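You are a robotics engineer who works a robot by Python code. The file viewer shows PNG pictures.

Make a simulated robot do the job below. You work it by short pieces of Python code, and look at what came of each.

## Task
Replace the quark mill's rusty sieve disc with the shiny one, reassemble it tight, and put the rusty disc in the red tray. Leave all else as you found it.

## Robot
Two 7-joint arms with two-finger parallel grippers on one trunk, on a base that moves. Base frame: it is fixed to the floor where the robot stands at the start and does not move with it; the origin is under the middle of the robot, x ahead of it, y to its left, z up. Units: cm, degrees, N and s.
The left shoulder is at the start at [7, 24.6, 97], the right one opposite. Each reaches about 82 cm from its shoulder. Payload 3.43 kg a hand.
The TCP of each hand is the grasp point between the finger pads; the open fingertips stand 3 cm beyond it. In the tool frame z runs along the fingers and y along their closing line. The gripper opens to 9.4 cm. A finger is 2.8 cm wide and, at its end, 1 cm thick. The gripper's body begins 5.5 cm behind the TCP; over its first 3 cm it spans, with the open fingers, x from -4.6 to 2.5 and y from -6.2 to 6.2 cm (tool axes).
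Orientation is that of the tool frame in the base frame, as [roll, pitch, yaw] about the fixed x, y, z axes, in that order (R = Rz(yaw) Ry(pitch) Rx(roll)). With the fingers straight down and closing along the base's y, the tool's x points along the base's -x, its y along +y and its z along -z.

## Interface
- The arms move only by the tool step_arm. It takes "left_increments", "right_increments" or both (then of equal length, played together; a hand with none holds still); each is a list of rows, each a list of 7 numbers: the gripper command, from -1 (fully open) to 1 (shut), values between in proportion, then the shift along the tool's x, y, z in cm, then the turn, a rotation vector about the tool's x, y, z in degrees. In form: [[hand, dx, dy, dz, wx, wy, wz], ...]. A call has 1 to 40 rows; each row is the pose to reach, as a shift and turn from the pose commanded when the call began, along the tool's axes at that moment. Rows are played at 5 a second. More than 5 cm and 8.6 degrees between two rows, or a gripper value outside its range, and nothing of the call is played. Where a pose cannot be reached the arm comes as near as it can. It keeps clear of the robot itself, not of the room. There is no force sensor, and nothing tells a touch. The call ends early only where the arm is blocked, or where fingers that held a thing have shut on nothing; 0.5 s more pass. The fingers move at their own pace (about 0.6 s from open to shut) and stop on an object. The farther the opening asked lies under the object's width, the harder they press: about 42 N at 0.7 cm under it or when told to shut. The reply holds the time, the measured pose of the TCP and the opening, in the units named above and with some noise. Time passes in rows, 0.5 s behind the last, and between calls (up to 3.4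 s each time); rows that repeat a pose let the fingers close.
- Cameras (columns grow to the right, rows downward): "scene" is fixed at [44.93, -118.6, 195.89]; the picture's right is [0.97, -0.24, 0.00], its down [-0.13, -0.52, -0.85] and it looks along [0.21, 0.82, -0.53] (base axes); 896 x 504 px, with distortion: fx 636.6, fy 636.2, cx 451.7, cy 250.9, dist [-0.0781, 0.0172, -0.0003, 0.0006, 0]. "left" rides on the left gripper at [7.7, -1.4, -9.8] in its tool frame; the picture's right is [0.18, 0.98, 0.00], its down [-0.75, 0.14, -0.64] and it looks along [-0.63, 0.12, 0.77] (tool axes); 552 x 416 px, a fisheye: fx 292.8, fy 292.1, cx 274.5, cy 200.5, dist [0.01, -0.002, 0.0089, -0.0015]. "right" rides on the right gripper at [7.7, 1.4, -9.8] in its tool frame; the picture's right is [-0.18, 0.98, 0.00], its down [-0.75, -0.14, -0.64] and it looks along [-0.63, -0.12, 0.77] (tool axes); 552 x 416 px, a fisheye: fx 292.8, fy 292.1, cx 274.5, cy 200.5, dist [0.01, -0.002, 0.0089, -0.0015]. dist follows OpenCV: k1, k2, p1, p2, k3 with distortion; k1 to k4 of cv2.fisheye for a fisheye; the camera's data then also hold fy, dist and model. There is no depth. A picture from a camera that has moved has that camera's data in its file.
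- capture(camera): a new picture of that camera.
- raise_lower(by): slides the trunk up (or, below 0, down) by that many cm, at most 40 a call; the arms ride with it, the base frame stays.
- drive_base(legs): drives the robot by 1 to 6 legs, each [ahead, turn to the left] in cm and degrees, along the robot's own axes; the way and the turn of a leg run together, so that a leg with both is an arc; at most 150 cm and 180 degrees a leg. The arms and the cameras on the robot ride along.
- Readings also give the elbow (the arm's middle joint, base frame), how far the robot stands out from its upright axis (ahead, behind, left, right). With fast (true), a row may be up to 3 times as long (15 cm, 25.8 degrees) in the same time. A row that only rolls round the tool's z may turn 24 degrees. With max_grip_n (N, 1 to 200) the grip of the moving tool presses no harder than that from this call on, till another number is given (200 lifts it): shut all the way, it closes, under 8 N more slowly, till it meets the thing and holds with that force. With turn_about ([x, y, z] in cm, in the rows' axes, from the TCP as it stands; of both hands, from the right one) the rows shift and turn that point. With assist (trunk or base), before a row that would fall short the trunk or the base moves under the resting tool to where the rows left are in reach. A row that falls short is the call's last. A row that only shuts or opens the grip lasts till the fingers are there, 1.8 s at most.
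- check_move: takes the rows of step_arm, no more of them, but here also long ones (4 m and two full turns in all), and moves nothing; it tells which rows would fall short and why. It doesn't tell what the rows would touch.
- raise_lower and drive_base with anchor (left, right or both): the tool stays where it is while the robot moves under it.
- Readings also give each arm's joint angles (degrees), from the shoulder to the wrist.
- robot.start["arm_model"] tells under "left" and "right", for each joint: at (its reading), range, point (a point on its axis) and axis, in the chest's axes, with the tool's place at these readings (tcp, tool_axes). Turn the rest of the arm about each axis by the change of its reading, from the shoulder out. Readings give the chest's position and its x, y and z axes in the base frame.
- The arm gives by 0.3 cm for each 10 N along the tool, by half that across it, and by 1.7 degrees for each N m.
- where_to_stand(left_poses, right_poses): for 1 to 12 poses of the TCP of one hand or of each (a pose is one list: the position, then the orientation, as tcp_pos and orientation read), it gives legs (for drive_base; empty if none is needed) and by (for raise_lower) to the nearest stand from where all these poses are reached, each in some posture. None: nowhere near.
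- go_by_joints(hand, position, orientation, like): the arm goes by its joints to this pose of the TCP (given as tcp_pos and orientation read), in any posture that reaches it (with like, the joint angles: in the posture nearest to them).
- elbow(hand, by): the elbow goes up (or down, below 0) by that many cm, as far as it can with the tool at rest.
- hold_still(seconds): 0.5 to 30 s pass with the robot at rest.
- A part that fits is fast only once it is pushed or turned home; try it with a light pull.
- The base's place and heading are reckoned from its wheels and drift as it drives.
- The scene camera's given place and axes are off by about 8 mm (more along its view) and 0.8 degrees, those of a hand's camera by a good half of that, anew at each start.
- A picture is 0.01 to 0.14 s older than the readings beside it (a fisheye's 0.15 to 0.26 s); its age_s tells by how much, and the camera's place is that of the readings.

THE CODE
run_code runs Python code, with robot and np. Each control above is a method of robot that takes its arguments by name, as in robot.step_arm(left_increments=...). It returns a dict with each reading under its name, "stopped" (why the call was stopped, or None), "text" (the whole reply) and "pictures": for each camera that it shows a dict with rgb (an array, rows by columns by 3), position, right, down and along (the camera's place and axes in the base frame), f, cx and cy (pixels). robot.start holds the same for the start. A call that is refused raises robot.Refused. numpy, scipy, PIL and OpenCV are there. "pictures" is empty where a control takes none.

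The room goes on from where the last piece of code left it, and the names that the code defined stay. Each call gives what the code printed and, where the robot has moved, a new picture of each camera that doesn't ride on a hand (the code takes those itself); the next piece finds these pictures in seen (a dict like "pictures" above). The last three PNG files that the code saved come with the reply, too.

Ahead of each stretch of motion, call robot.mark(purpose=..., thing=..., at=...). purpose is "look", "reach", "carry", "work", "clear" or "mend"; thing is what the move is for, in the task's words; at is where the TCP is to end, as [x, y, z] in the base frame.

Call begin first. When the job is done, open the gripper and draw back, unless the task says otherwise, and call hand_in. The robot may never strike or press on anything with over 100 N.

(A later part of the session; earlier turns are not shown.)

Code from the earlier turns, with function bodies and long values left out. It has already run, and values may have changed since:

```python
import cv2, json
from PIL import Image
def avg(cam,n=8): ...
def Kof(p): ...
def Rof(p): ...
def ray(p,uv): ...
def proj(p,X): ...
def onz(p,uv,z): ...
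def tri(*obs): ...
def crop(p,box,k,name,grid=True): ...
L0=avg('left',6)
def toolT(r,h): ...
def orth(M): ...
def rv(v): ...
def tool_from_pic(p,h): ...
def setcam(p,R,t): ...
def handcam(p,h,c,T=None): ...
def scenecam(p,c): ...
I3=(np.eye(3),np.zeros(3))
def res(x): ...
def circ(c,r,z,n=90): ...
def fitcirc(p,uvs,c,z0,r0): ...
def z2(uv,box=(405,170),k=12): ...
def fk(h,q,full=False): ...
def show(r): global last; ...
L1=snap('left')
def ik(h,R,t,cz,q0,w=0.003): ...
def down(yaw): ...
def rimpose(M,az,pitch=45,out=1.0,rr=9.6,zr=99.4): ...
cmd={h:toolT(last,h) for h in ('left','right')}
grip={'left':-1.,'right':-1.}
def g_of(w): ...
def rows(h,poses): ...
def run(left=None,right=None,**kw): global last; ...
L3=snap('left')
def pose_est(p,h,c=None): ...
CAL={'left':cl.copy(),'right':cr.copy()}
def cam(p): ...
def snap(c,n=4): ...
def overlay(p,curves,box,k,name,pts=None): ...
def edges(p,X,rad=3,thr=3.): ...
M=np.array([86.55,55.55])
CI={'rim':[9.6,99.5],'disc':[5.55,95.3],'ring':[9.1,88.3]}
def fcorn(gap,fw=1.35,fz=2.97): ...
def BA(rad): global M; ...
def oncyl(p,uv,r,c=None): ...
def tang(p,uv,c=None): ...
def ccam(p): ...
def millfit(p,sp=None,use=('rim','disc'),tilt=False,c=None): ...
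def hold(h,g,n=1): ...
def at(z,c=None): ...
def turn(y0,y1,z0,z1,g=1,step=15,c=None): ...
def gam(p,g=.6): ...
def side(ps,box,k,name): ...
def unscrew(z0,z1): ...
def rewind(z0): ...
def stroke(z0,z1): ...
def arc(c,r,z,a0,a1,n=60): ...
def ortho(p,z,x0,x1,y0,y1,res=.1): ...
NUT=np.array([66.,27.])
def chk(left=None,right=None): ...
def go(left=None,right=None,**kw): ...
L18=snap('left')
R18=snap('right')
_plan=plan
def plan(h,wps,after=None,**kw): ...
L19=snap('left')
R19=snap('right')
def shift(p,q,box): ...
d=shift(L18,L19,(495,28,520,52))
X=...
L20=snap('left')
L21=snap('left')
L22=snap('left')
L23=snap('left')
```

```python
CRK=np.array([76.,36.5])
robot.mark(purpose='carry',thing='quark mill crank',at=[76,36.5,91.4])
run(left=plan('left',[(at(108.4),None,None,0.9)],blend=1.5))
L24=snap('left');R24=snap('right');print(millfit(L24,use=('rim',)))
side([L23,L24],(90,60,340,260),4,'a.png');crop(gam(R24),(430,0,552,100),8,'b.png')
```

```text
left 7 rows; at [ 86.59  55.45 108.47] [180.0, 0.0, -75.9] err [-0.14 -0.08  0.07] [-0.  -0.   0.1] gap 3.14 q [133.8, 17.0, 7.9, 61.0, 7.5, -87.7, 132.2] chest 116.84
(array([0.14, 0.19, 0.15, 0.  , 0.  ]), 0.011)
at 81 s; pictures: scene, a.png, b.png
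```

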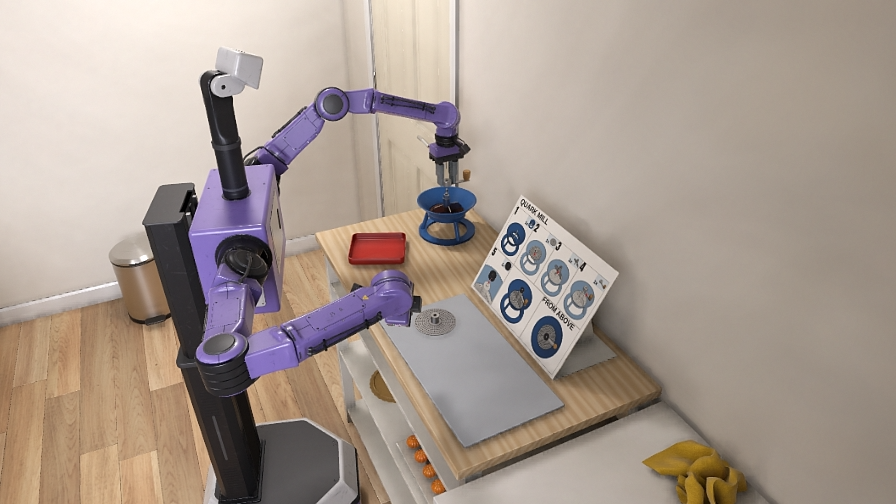

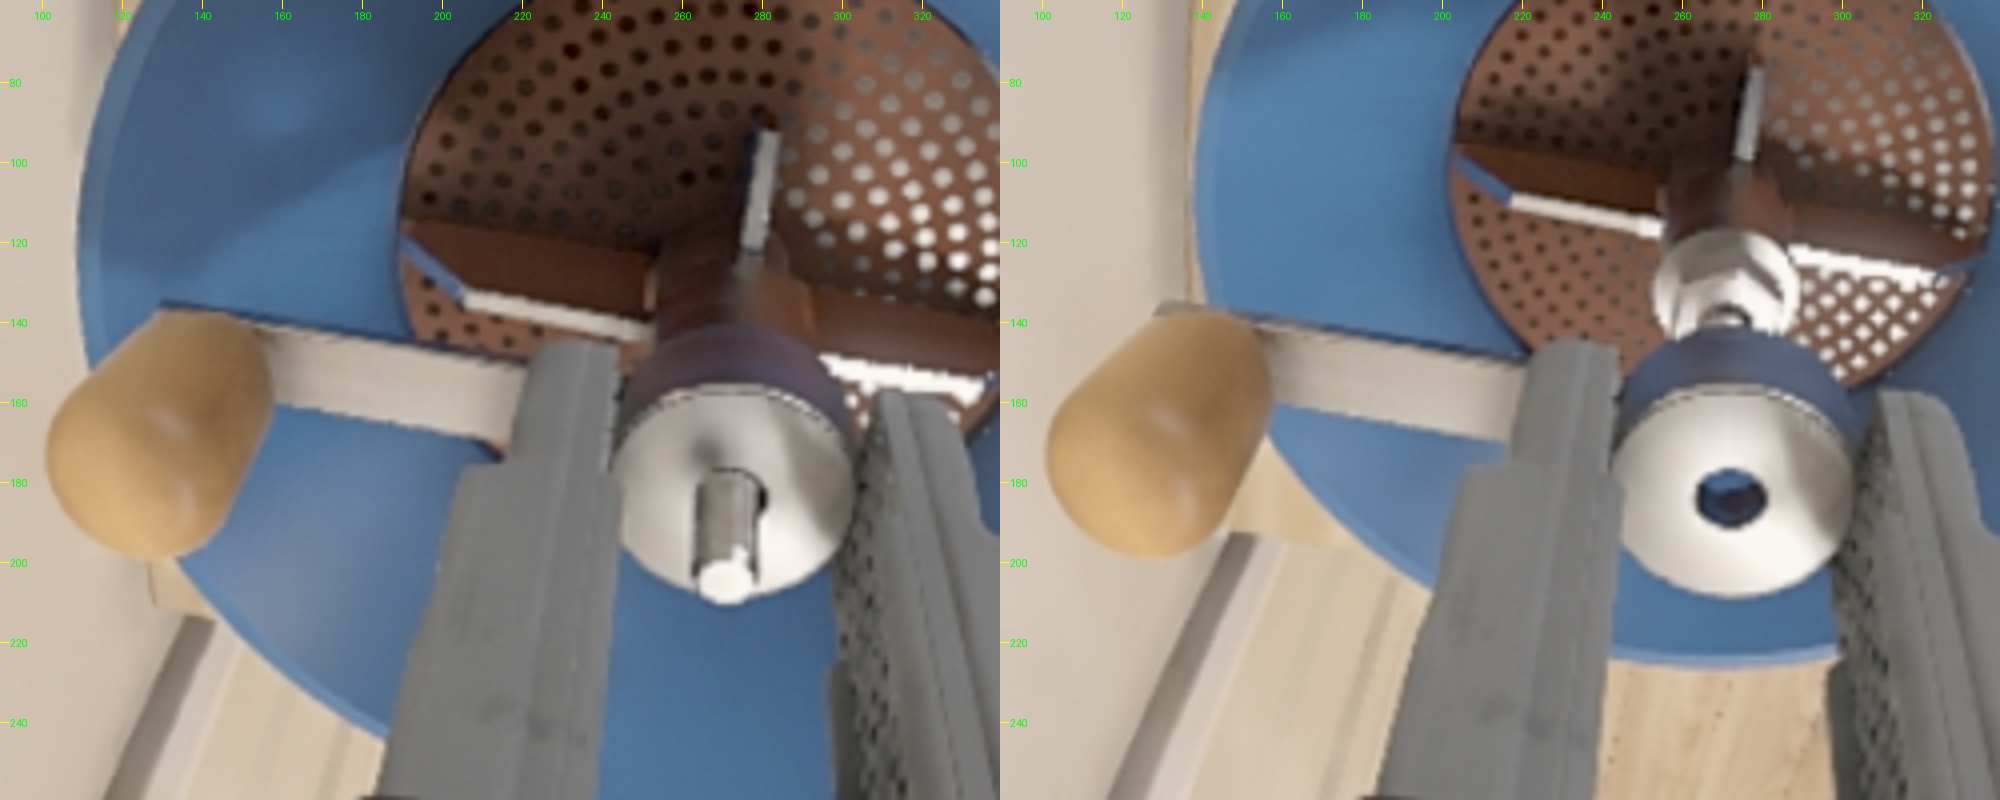

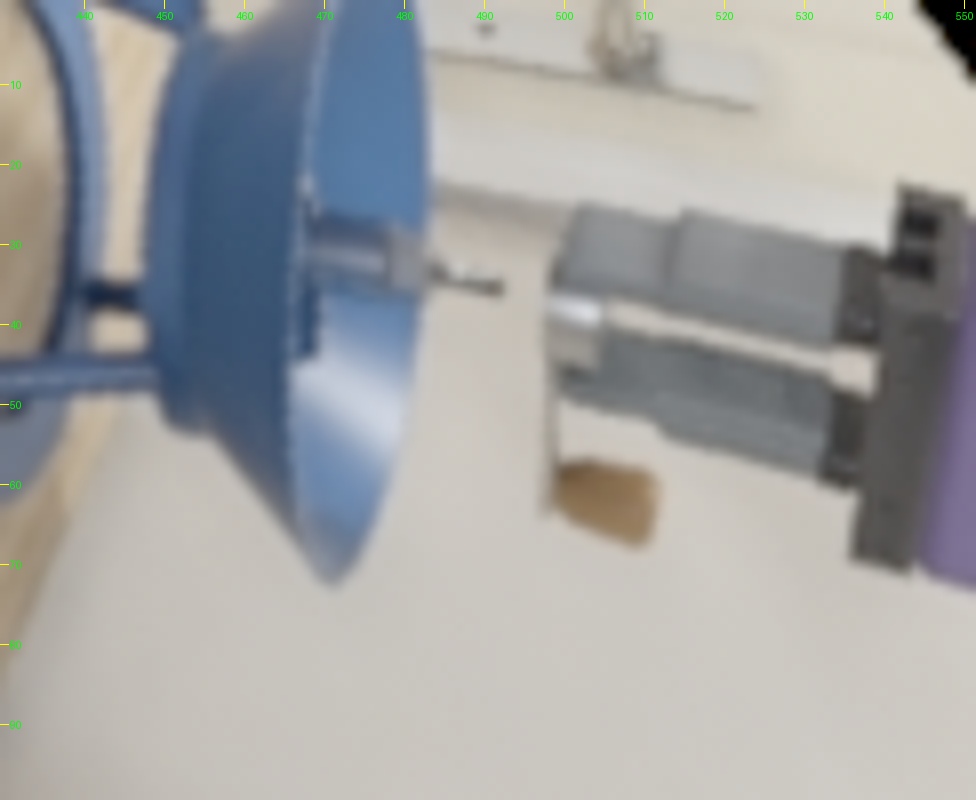

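```python
go(plan('left',[([79,41,107],None),(at(96,CRK),None),(at(92.3,CRK),None,None,2),(at(91.38,CRK),None,None,.6)]))
L25=snap('left')
robot.mark(purpose='clear',thing='quark mill crank',at=[76,36.5,97])
run(left=hold('left',g_of(4.4)))
L26=snap('left')
side([L25,L26],(90,90,340,260),4,'a.png');print(shift(L24,L25,(255,170,290,200)),shift(L25,L26,(255,170,290,200)))
```

```text
left 14 rows; at [75.83 36.46 91.62] [-179.3, -0.1, -75.9] err [-0.17 -0.04  0.24] [ 0.07 -0.7   0.1 ] gap 3.14 q [132.7, -2.5, 13.7, 94.3, -1.7, -45.6, 141.6] chest 117.01
left 1 rows; at [75.76 36.35 91.45] [-179.8, 0.2, -75.8] err [-0.24 -0.15  0.07] [ 0.24 -0.15  0.2 ] gap 4.4 q [132.4, -2.5, 13.7, 93.9, -1.5, -46.2, 141.8] chest 116.95
[-0.19  0.04] [-0.24  0.53]
at 85 s; pictures: scene, a.png
```

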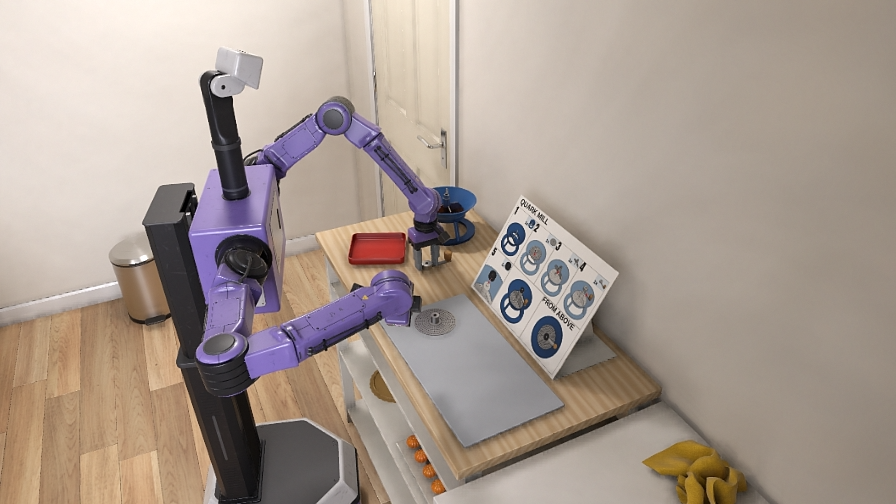

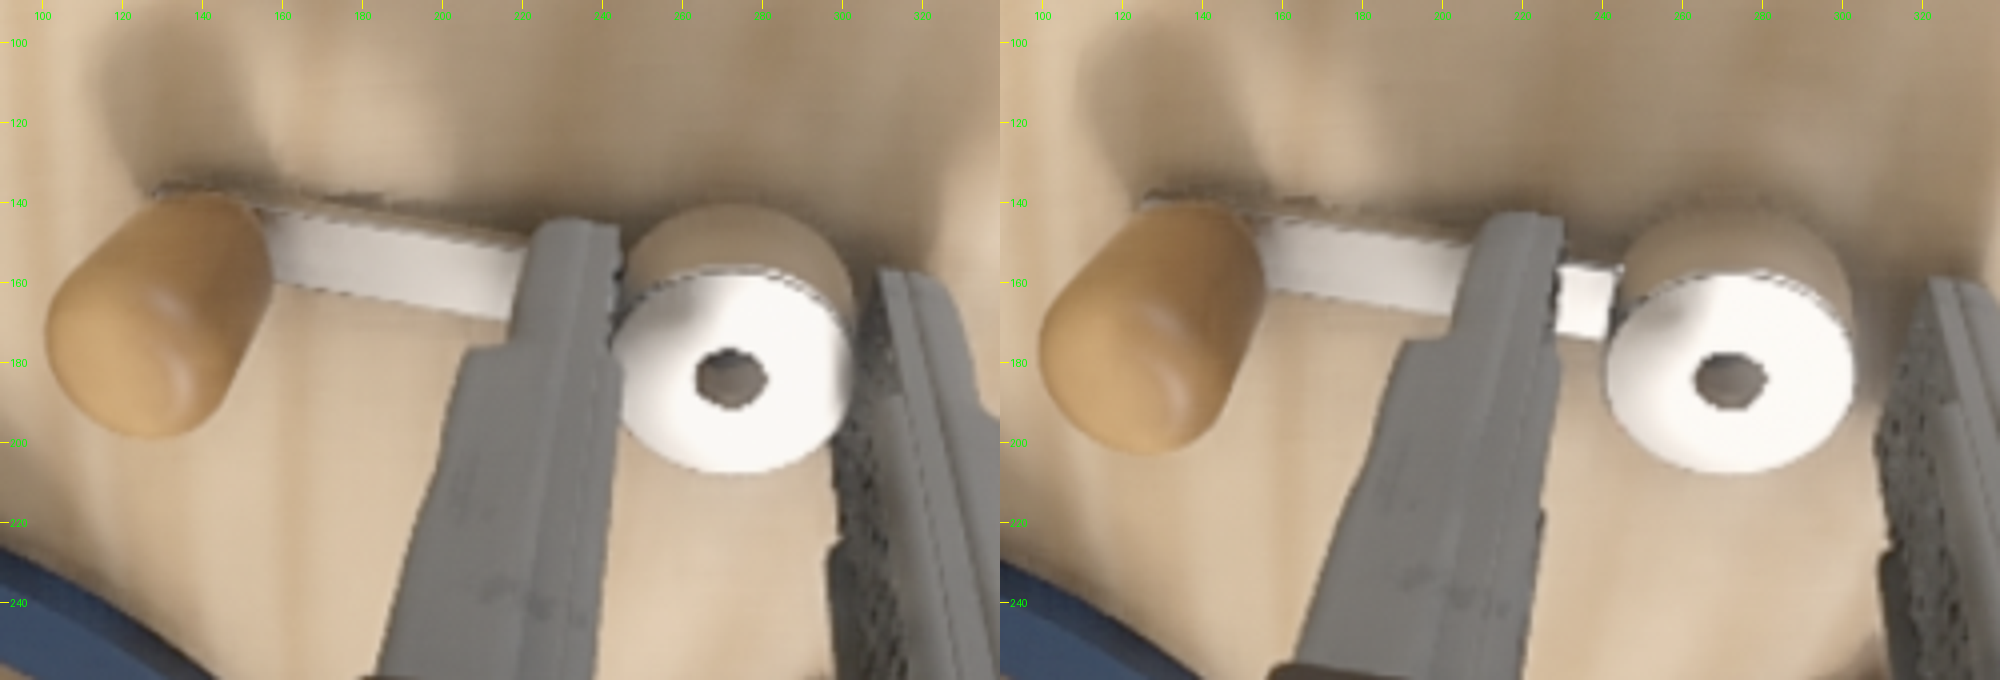

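```python
robot.mark(purpose='reach',thing='quark mill paddle',at=[86.75,55.5,101.3])
A=np.array([86.78,55.5])
go(plan('left',[(at(96,CRK),None,None,2.5),([79,42,108],None),(at(108.8),None,g_of(3.8)),(at(106,A),None,None,2)]))
L27=snap('left');print(millfit(L27,use=('rim',)))
overlay(ccam(L27),[circ(M,*CI['rim']),circ(M,.31,103.28,10)],(185,70,355,220),7,'b.png')
```

```text
left 14 rows; at [ 86.78  55.77 105.92] [-179.9, -0.1, -76.0] err [ 0.    0.27 -0.08] [-0.07 -0.12  0.  ] gap 3.79 q [131.7, 17.1, 7.4, 61.5, 6.6, -84.2, 130.3] chest 116.96
(array([ 0.05, -0.04, -0.19,  0.  ,  0.  ]), 0.014)
at 88 s; pictures: scene, b.png
```

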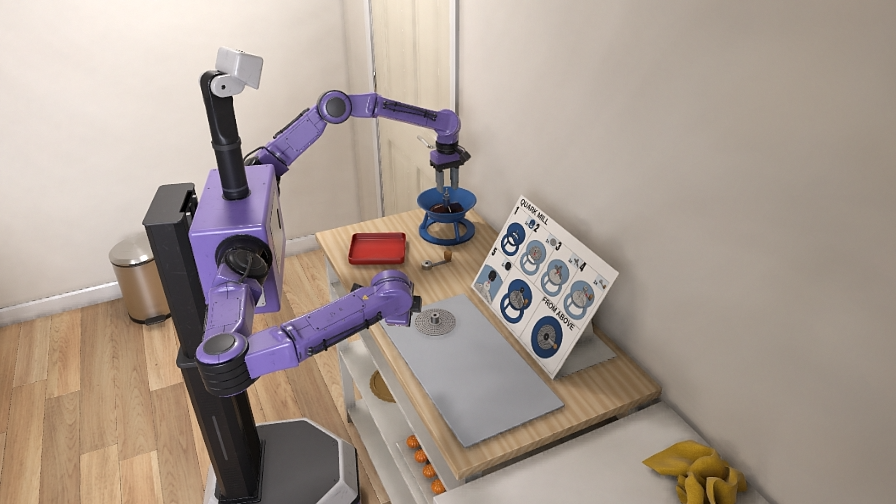

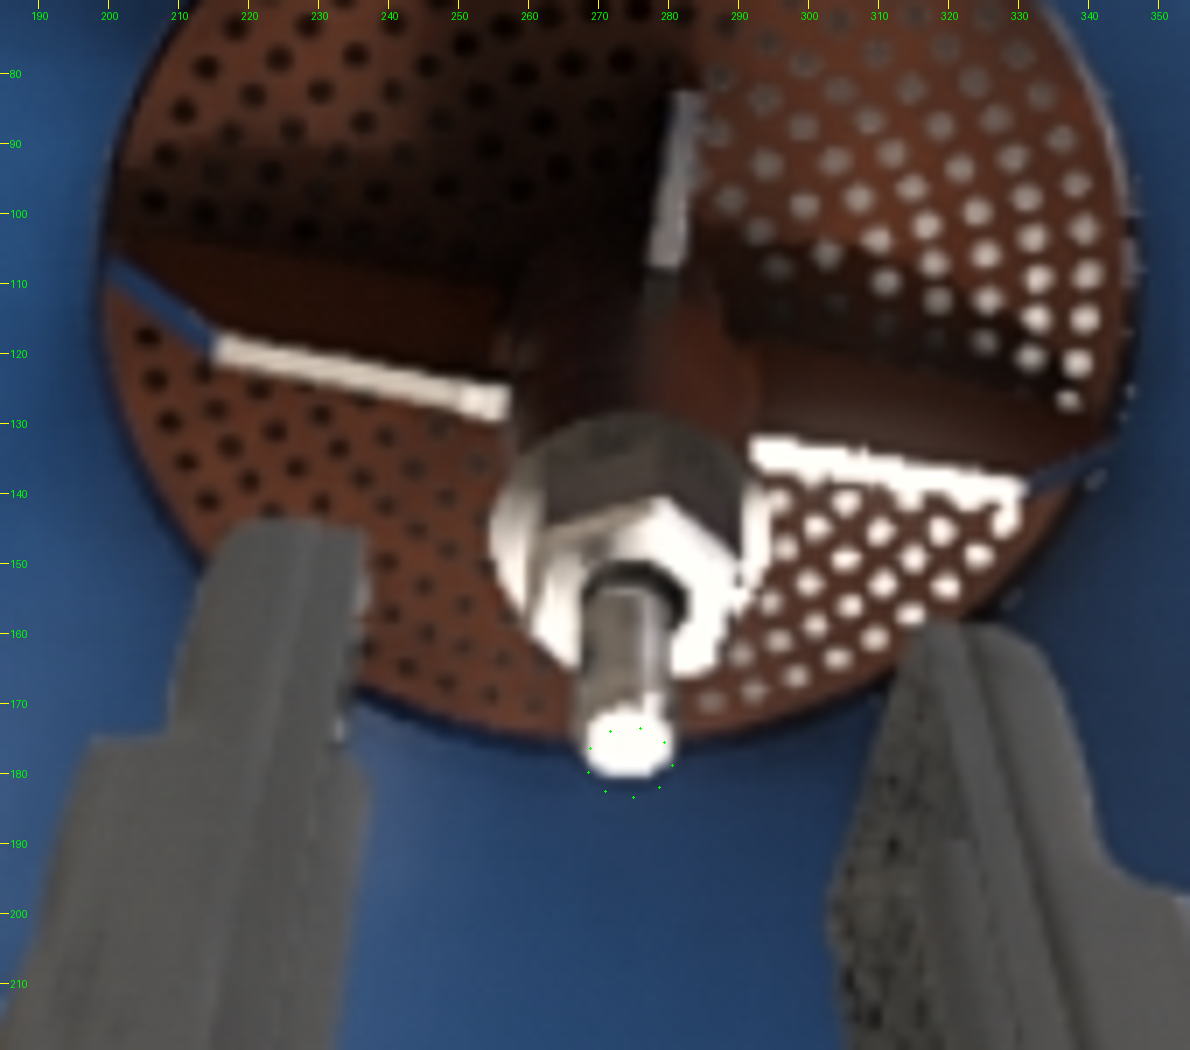

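```python
A=np.array([86.72,55.5])
run(left=plan('left',[(at(101.2),None,None,1.6)],blend=1.5))
L28=snap('left');print(millfit(L28,use=('rim',)),millfit(L28))
overlay(ccam(L28),[circ(M,*CI['rim']),circ(M,.31,103.28,10)],(60,0,480,300),3,'b.png')
```

```text
left 5 rows; at [ 86.65  55.38 101.39] [-179.9, 0.0, -76.0] err [-0.07 -0.12  0.19] [ 0.02 -0.1   0.  ] gap 3.79 q [128.4, 17.7, 7.8, 64.5, 2.7, -76.7, 128.6] chest 117.0
(array([ 0.06,  0.13, -0.16,  0.  ,  0.  ]), 0.007) (array([ 0.08,  0.1 , -0.16,  0.  ,  0.  ]), 0.029)
at 90 s; pictures: scene, b.png
```

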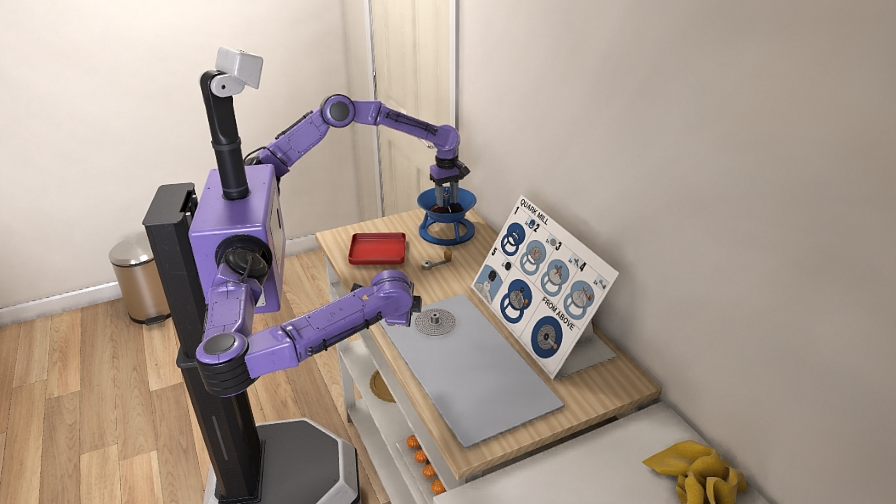

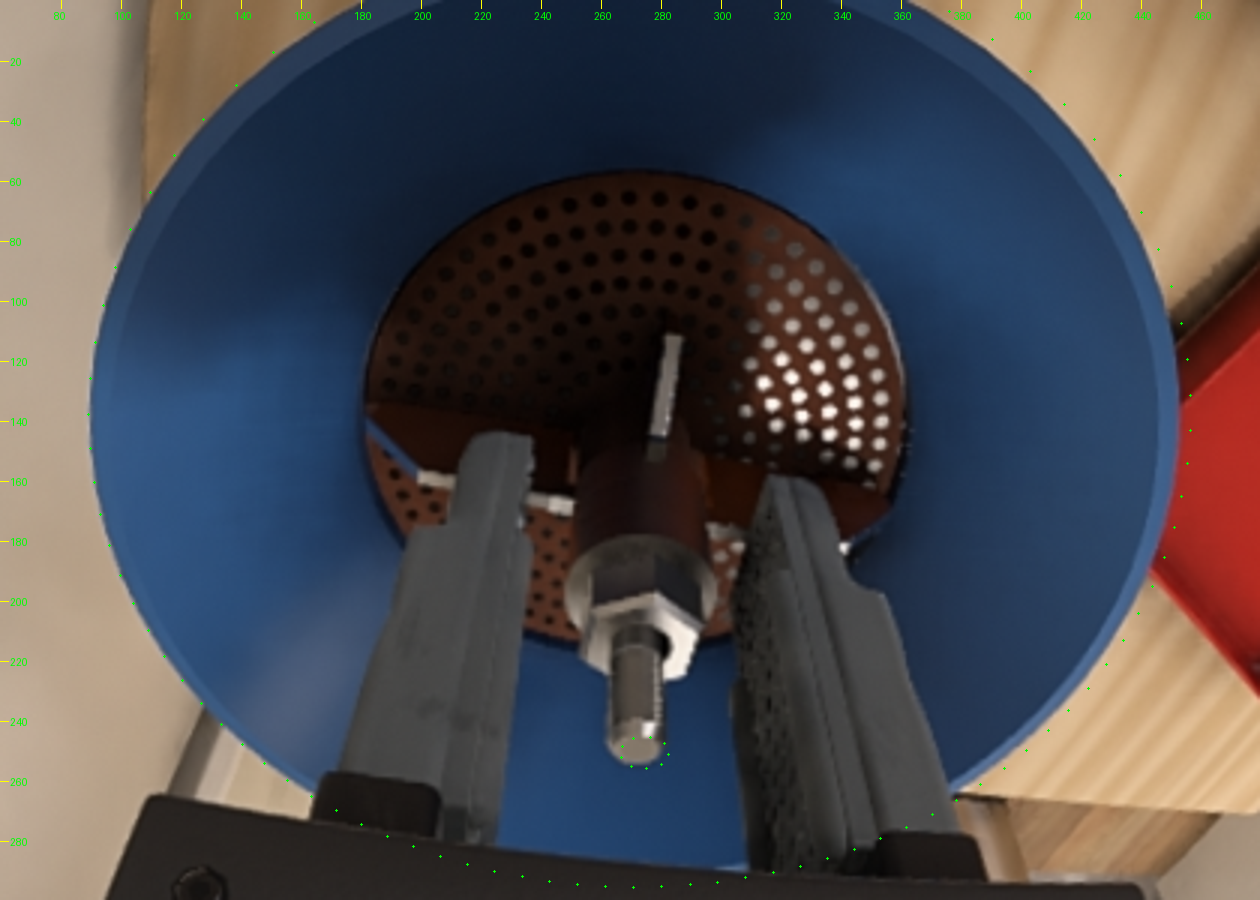

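```python
PAD=np.array([76.5,27.])
run(left=hold('left',1))
L29=snap('left');print(millfit(L29,use=('rim',)))
robot.mark(purpose='carry',thing='quark mill paddle',at=[76.5,27,93.6])
run(left=plan('left',[(at(110.3),None,None,1.3)],blend=1.5))
L30=snap('left');R30=snap('right');print(millfit(L30,use=('rim',)))
side([L29,L30],(160,20,380,270),4,'a.png');crop(gam(R30),(430,0,552,100),8,'b.png')
```

```text
left 1 rows; at [ 86.65  55.38 101.4 ] [-179.9, 0.0, -76.0] err [-0.07 -0.12  0.2 ] [ 0.02 -0.1   0.  ] gap 2.31 q [128.4, 17.7, 7.8, 64.4, 2.7, -76.7, 128.6] chest 117.0
(array([ 0.12,  0.14, -0.18,  0.  ,  0.  ]), 0.007)
left 9 rows; at [ 86.5   55.64 110.27] [-179.9, 0.0, -76.0] err [-0.22  0.14 -0.03] [ 0.02 -0.1   0.  ] gap 2.31 q [134.9, 16.6, 7.5, 59.4, 9.4, -90.8, 132.7] chest 117.0
(array([ 0.25, -0.  ,  0.06,  0.  ,  0.  ]), 0.011)
at 93 s; pictures: scene, a.png, b.png
```

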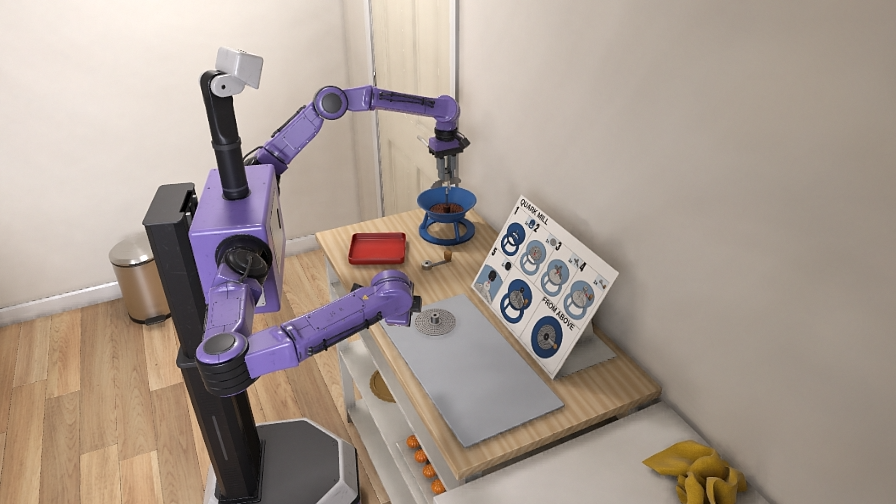

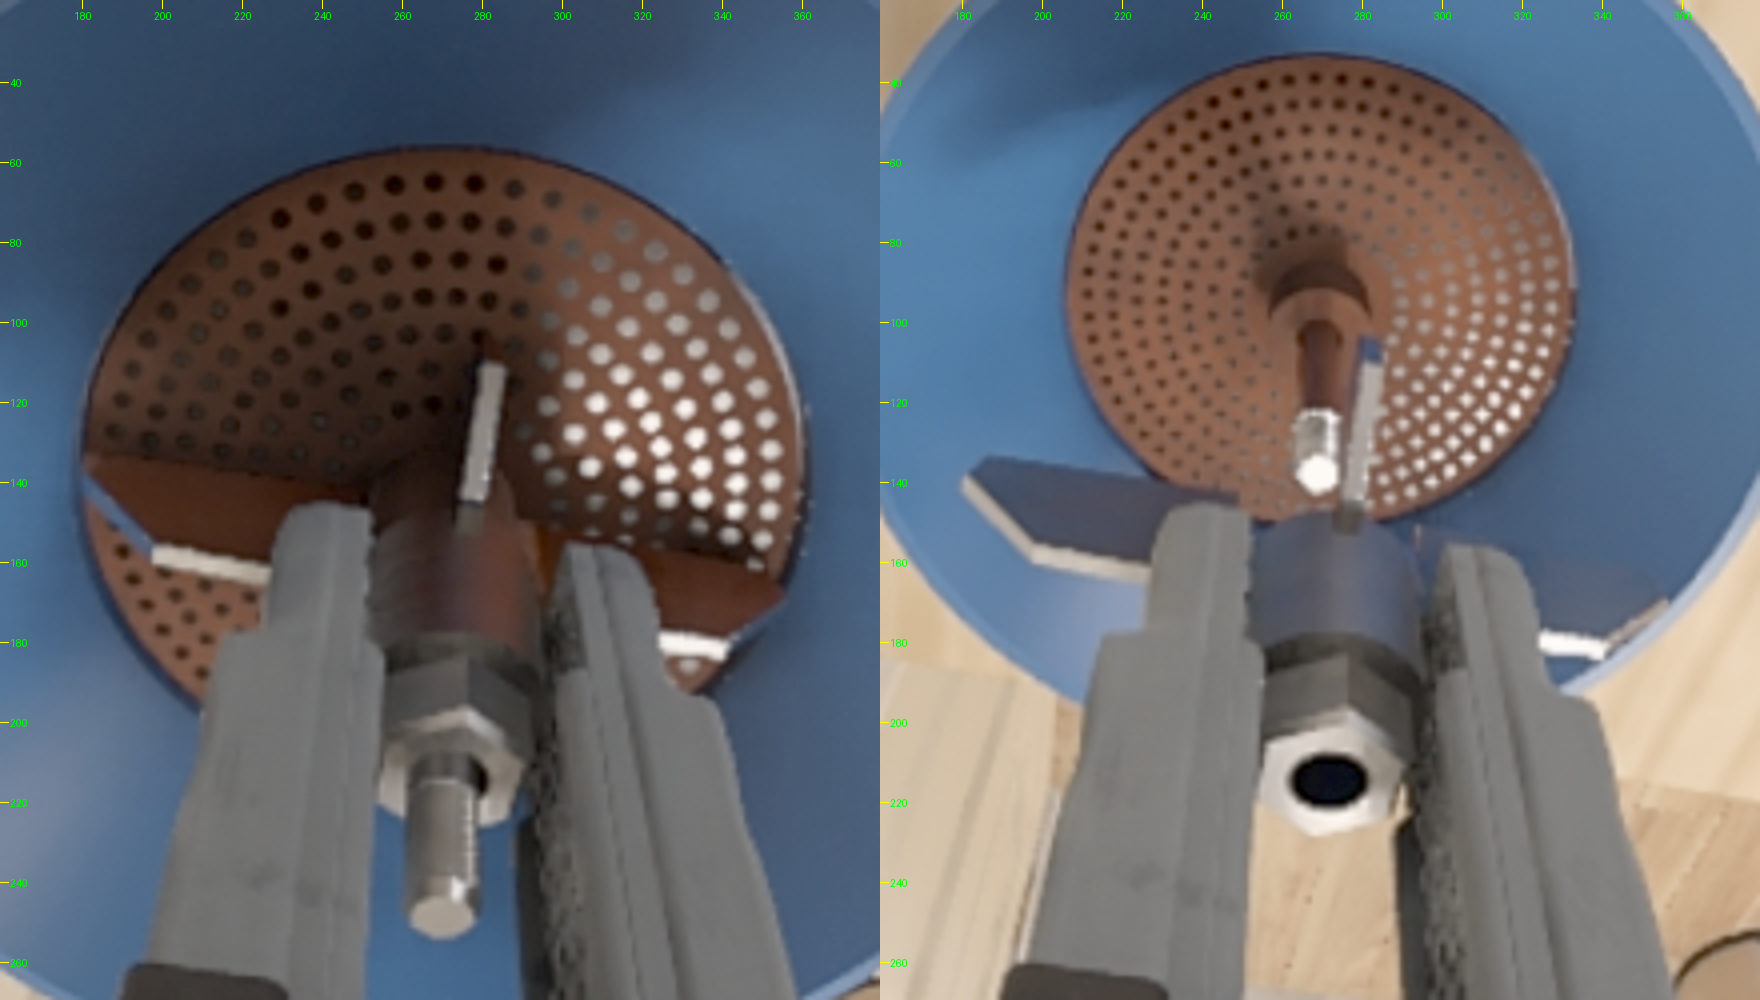

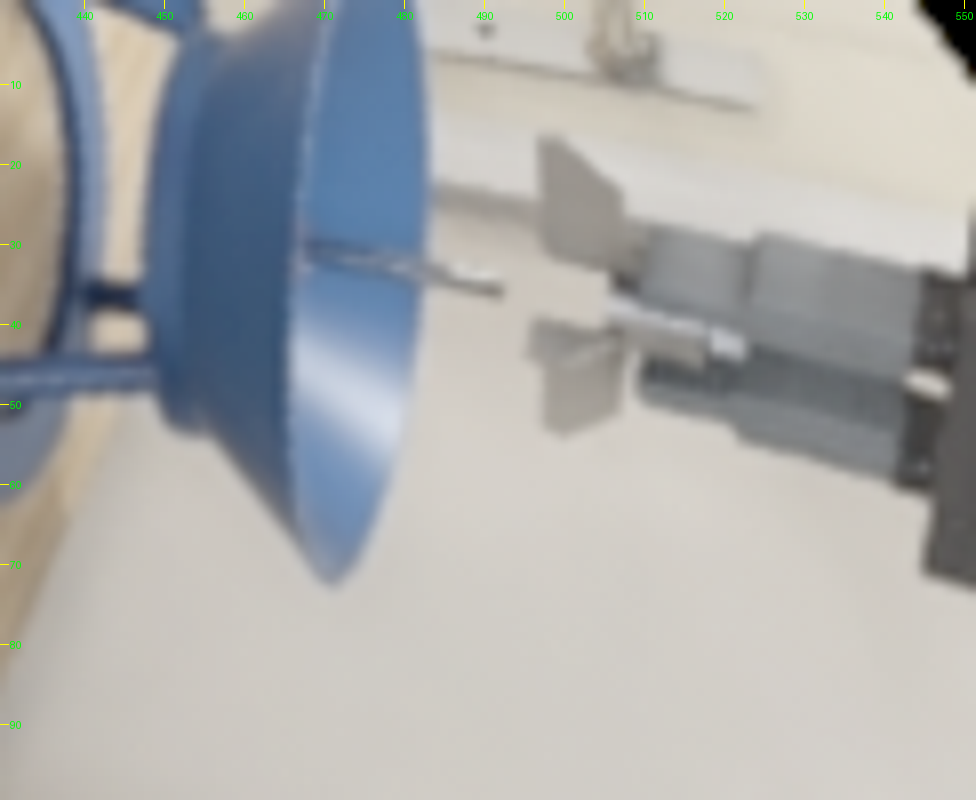

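```python
TC=handcam(L0,'left',CAL['left'],I3)
def onx(uv,x):
    d=ray(TC,uv);o=TC['position'];return o+d*(x-o[0])/d[0]
print(onx((188,133.5),-.03),onx((247,143.5),-.03),onx((272,214.3),-.18))
go(plan('left',[([79.5,39,108.5],None),(at(98.5,PAD),None),(at(94.6,PAD),None,None,2),(at(93.68,PAD),None,None,.6)]))
L31=snap('left')
robot.mark(purpose='clear',thing='quark mill paddle',at=[76.5,27,99])
run(left=hold('left',g_of(3.8)))
L32=snap('left');R32=snap('right')
side([L31,L32],(160,70,380,270),4,'a.png');print(shift(L30,L31,(255,200,290,228)),shift(L31,L32,(258,203,286,226)));crop(R32,(280,0,480,130),6,'b.png')
```

```text
[-0.03 -5.09  6.12] [-0.03 -1.47  5.85] [-0.18  0.03  0.1 ]
left 15 rows; at [76.24 26.87 93.95] [-179.9, 0.0, -75.9] err [-0.26 -0.13  0.27] [ 0.02 -0.1   0.1 ] gap 2.31 q [131.0, -12.7, 19.0, 82.8, 6.2, -55.5, 150.4] chest 117.05
left 1 rows; at [76.45 26.93 93.68] [-179.9, 0.0, -75.9] err [-0.05 -0.07  0.  ] [ 0.02 -0.1   0.1 ] gap 3.81 q [130.8, -12.8, 19.0, 82.8, 6.2, -55.3, 150.4] chest 116.96
[0.25 0.  ] [-0.25  3.4 ]
at 96 s; pictures: scene, a.png, b.png
```

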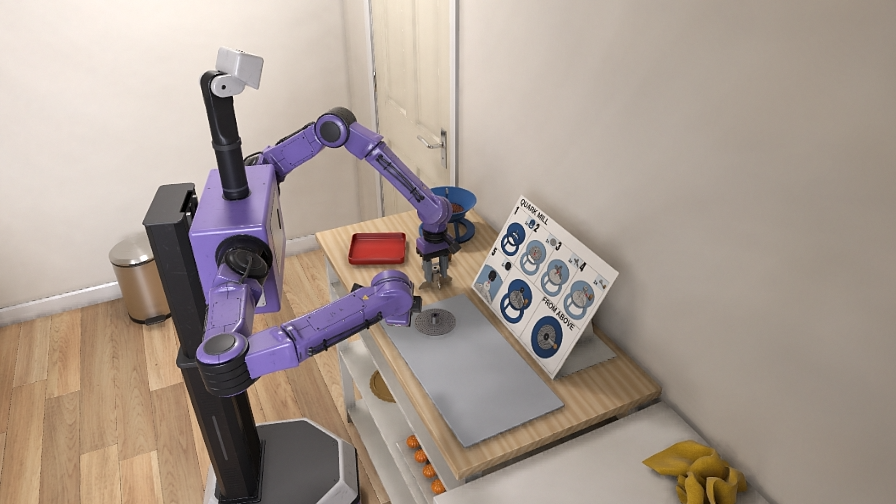

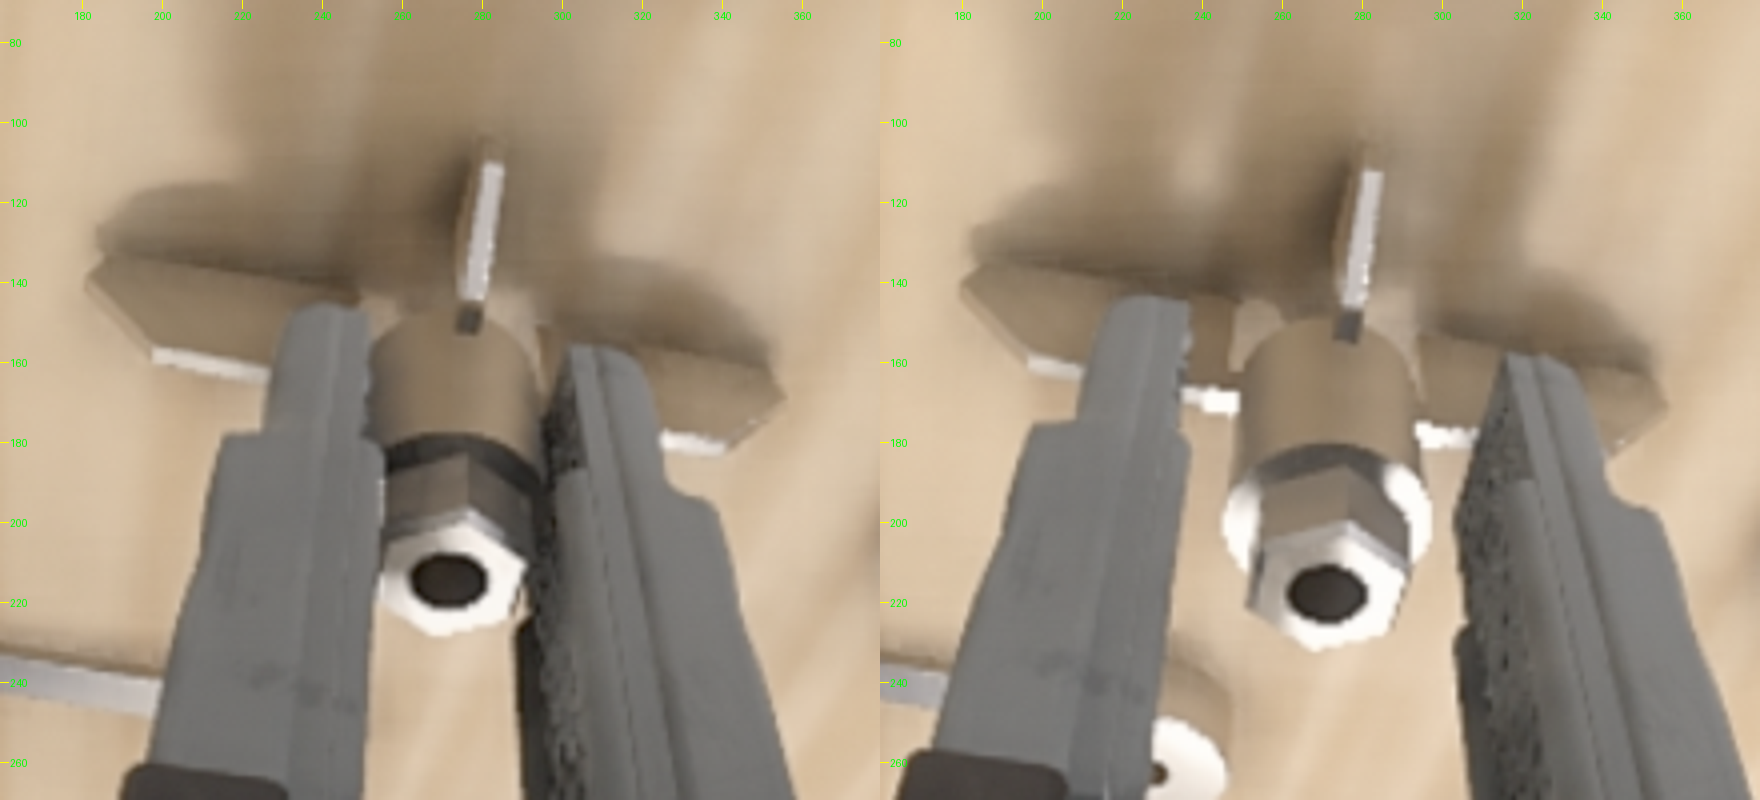

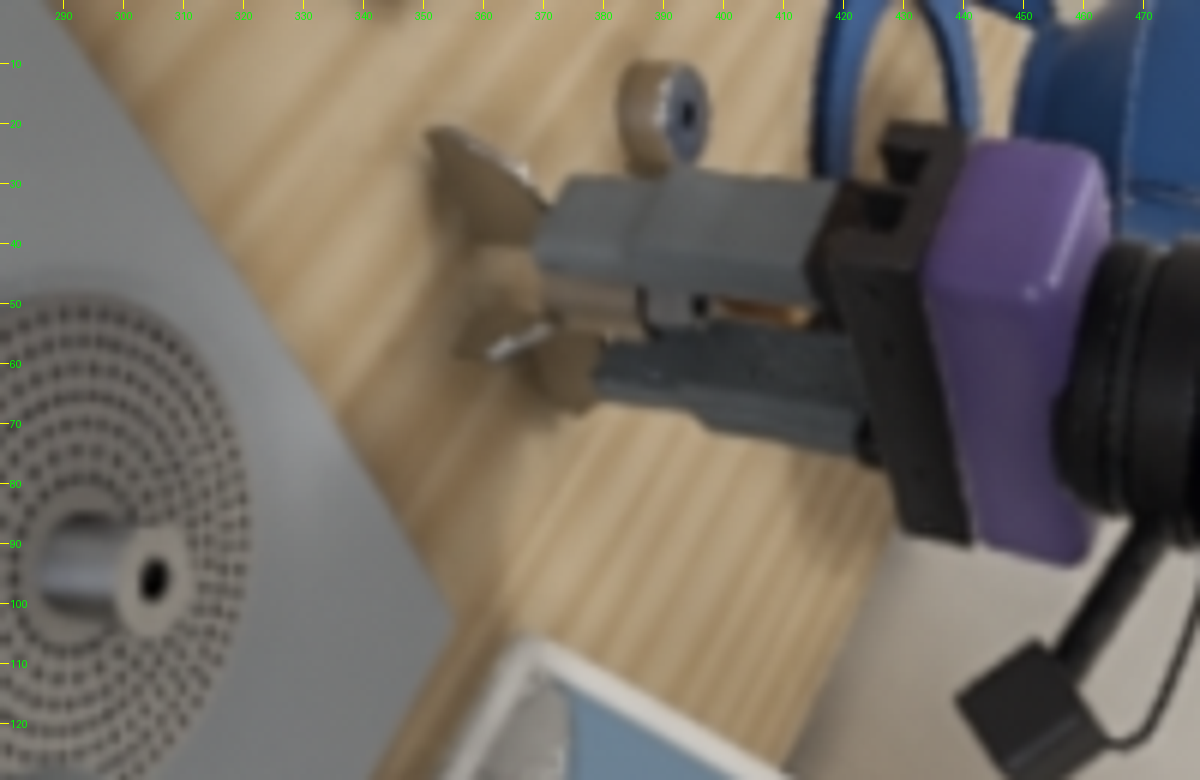

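```python
robot.mark(purpose='reach',thing='rusty sieve disc',at=[86.75,55.57,98.9])
A=np.array([86.75,55.58])
go(plan('left',[(at(99,PAD),None,None,2.5),([80.5,41,108.5],None),(at(108.8),None,g_of(3.6)),(at(102,A),None,None,2.5),(at(98.9,A),None,None,1.5)]))
L33=snap('left');print(millfit(L33,use=('rim',)),millfit(L33))
overlay(gam(ccam(L33)),[circ(M,*CI['rim']),circ(M,.31,103.28,10)],(60,0,480,320),3,'b.png')
```

```text
left 19 rows; at [86.7  55.58 98.78] [180.0, 0.0, -75.9] err [-0.05  0.   -0.12] [-0.  -0.   0.1] gap 3.81 q [125.8, 18.0, 8.1, 64.6, 1.2, -73.4, 127.6] chest 117.15
(array([-0.11, -0.02,  0.11,  0.  ,  0.  ]), 0.025) (array([ 0.13,  0.14, -0.18,  0.  ,  0.  ]), 0.027)
at 100 s; pictures: scene, b.png
```

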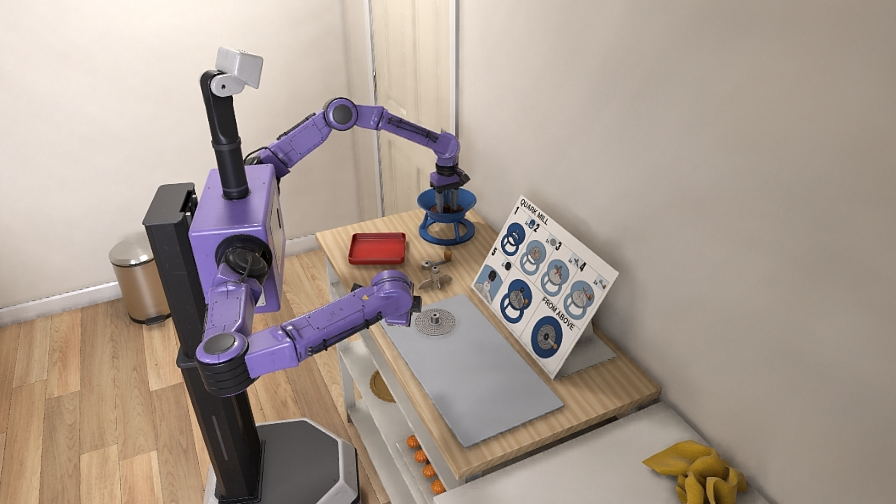

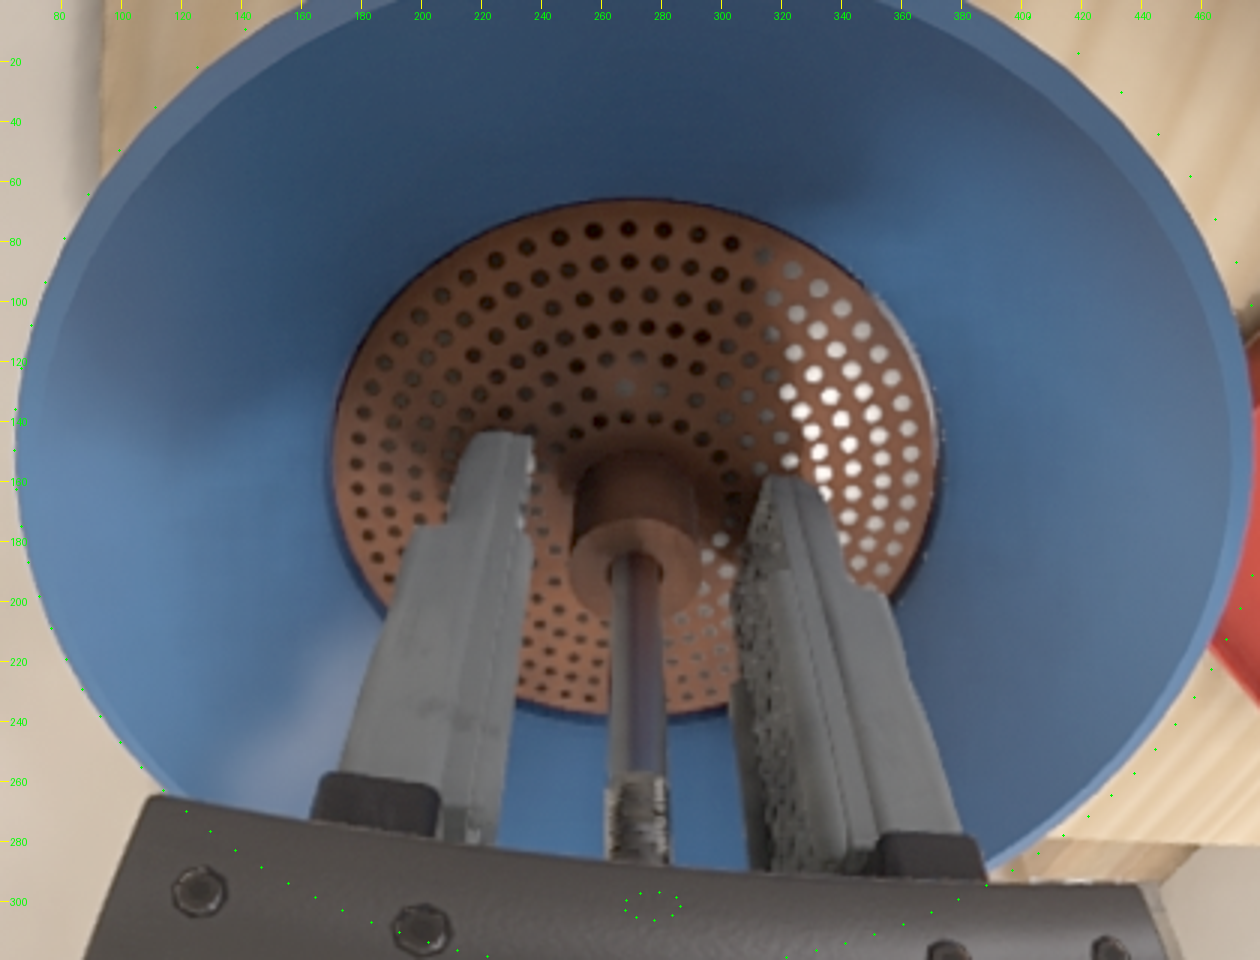

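```python
run(left=hold('left',1))
L34=snap('left');print(millfit(L34))
robot.mark(purpose='carry',thing='rusty sieve disc',at=[63,48.5,92])
run(left=plan('left',[(at(108.6),None,None,1.3)],blend=1.5))
L35=snap('left');R35=snap('right')
side([L34,L35],(130,10,410,270),3,'a.png');crop(gam(R35),(430,0,552,100),8,'b.png')
Image.fromarray(np.hstack([ortho(cam(P),90.2,48,78,34,64,.05) for P in (L1,L3)])).save('c.png')
```

```text
left 1 rows; at [86.71 55.55 98.77] [-179.9, 0.0, -75.9] err [-0.04 -0.03 -0.13] [ 0.02 -0.1   0.1 ] gap 2.11 q [125.7, 18.0, 8.1, 64.5, 1.2, -73.4, 127.6] chest 117.15
(array([0.12, 0.14, 0.04, 0.  , 0.  ]), 0.023)
left 9 rows; at [ 86.76  55.53 108.46] [180.0, 0.0, -75.9] err [ 0.01 -0.05 -0.14] [-0.  -0.   0.1] gap 2.11 q [133.3, 16.7, 7.7, 60.0, 8.2, -88.3, 132.0] chest 117.14
at 103 s; pictures: scene, a.png, b.png, c.png
```

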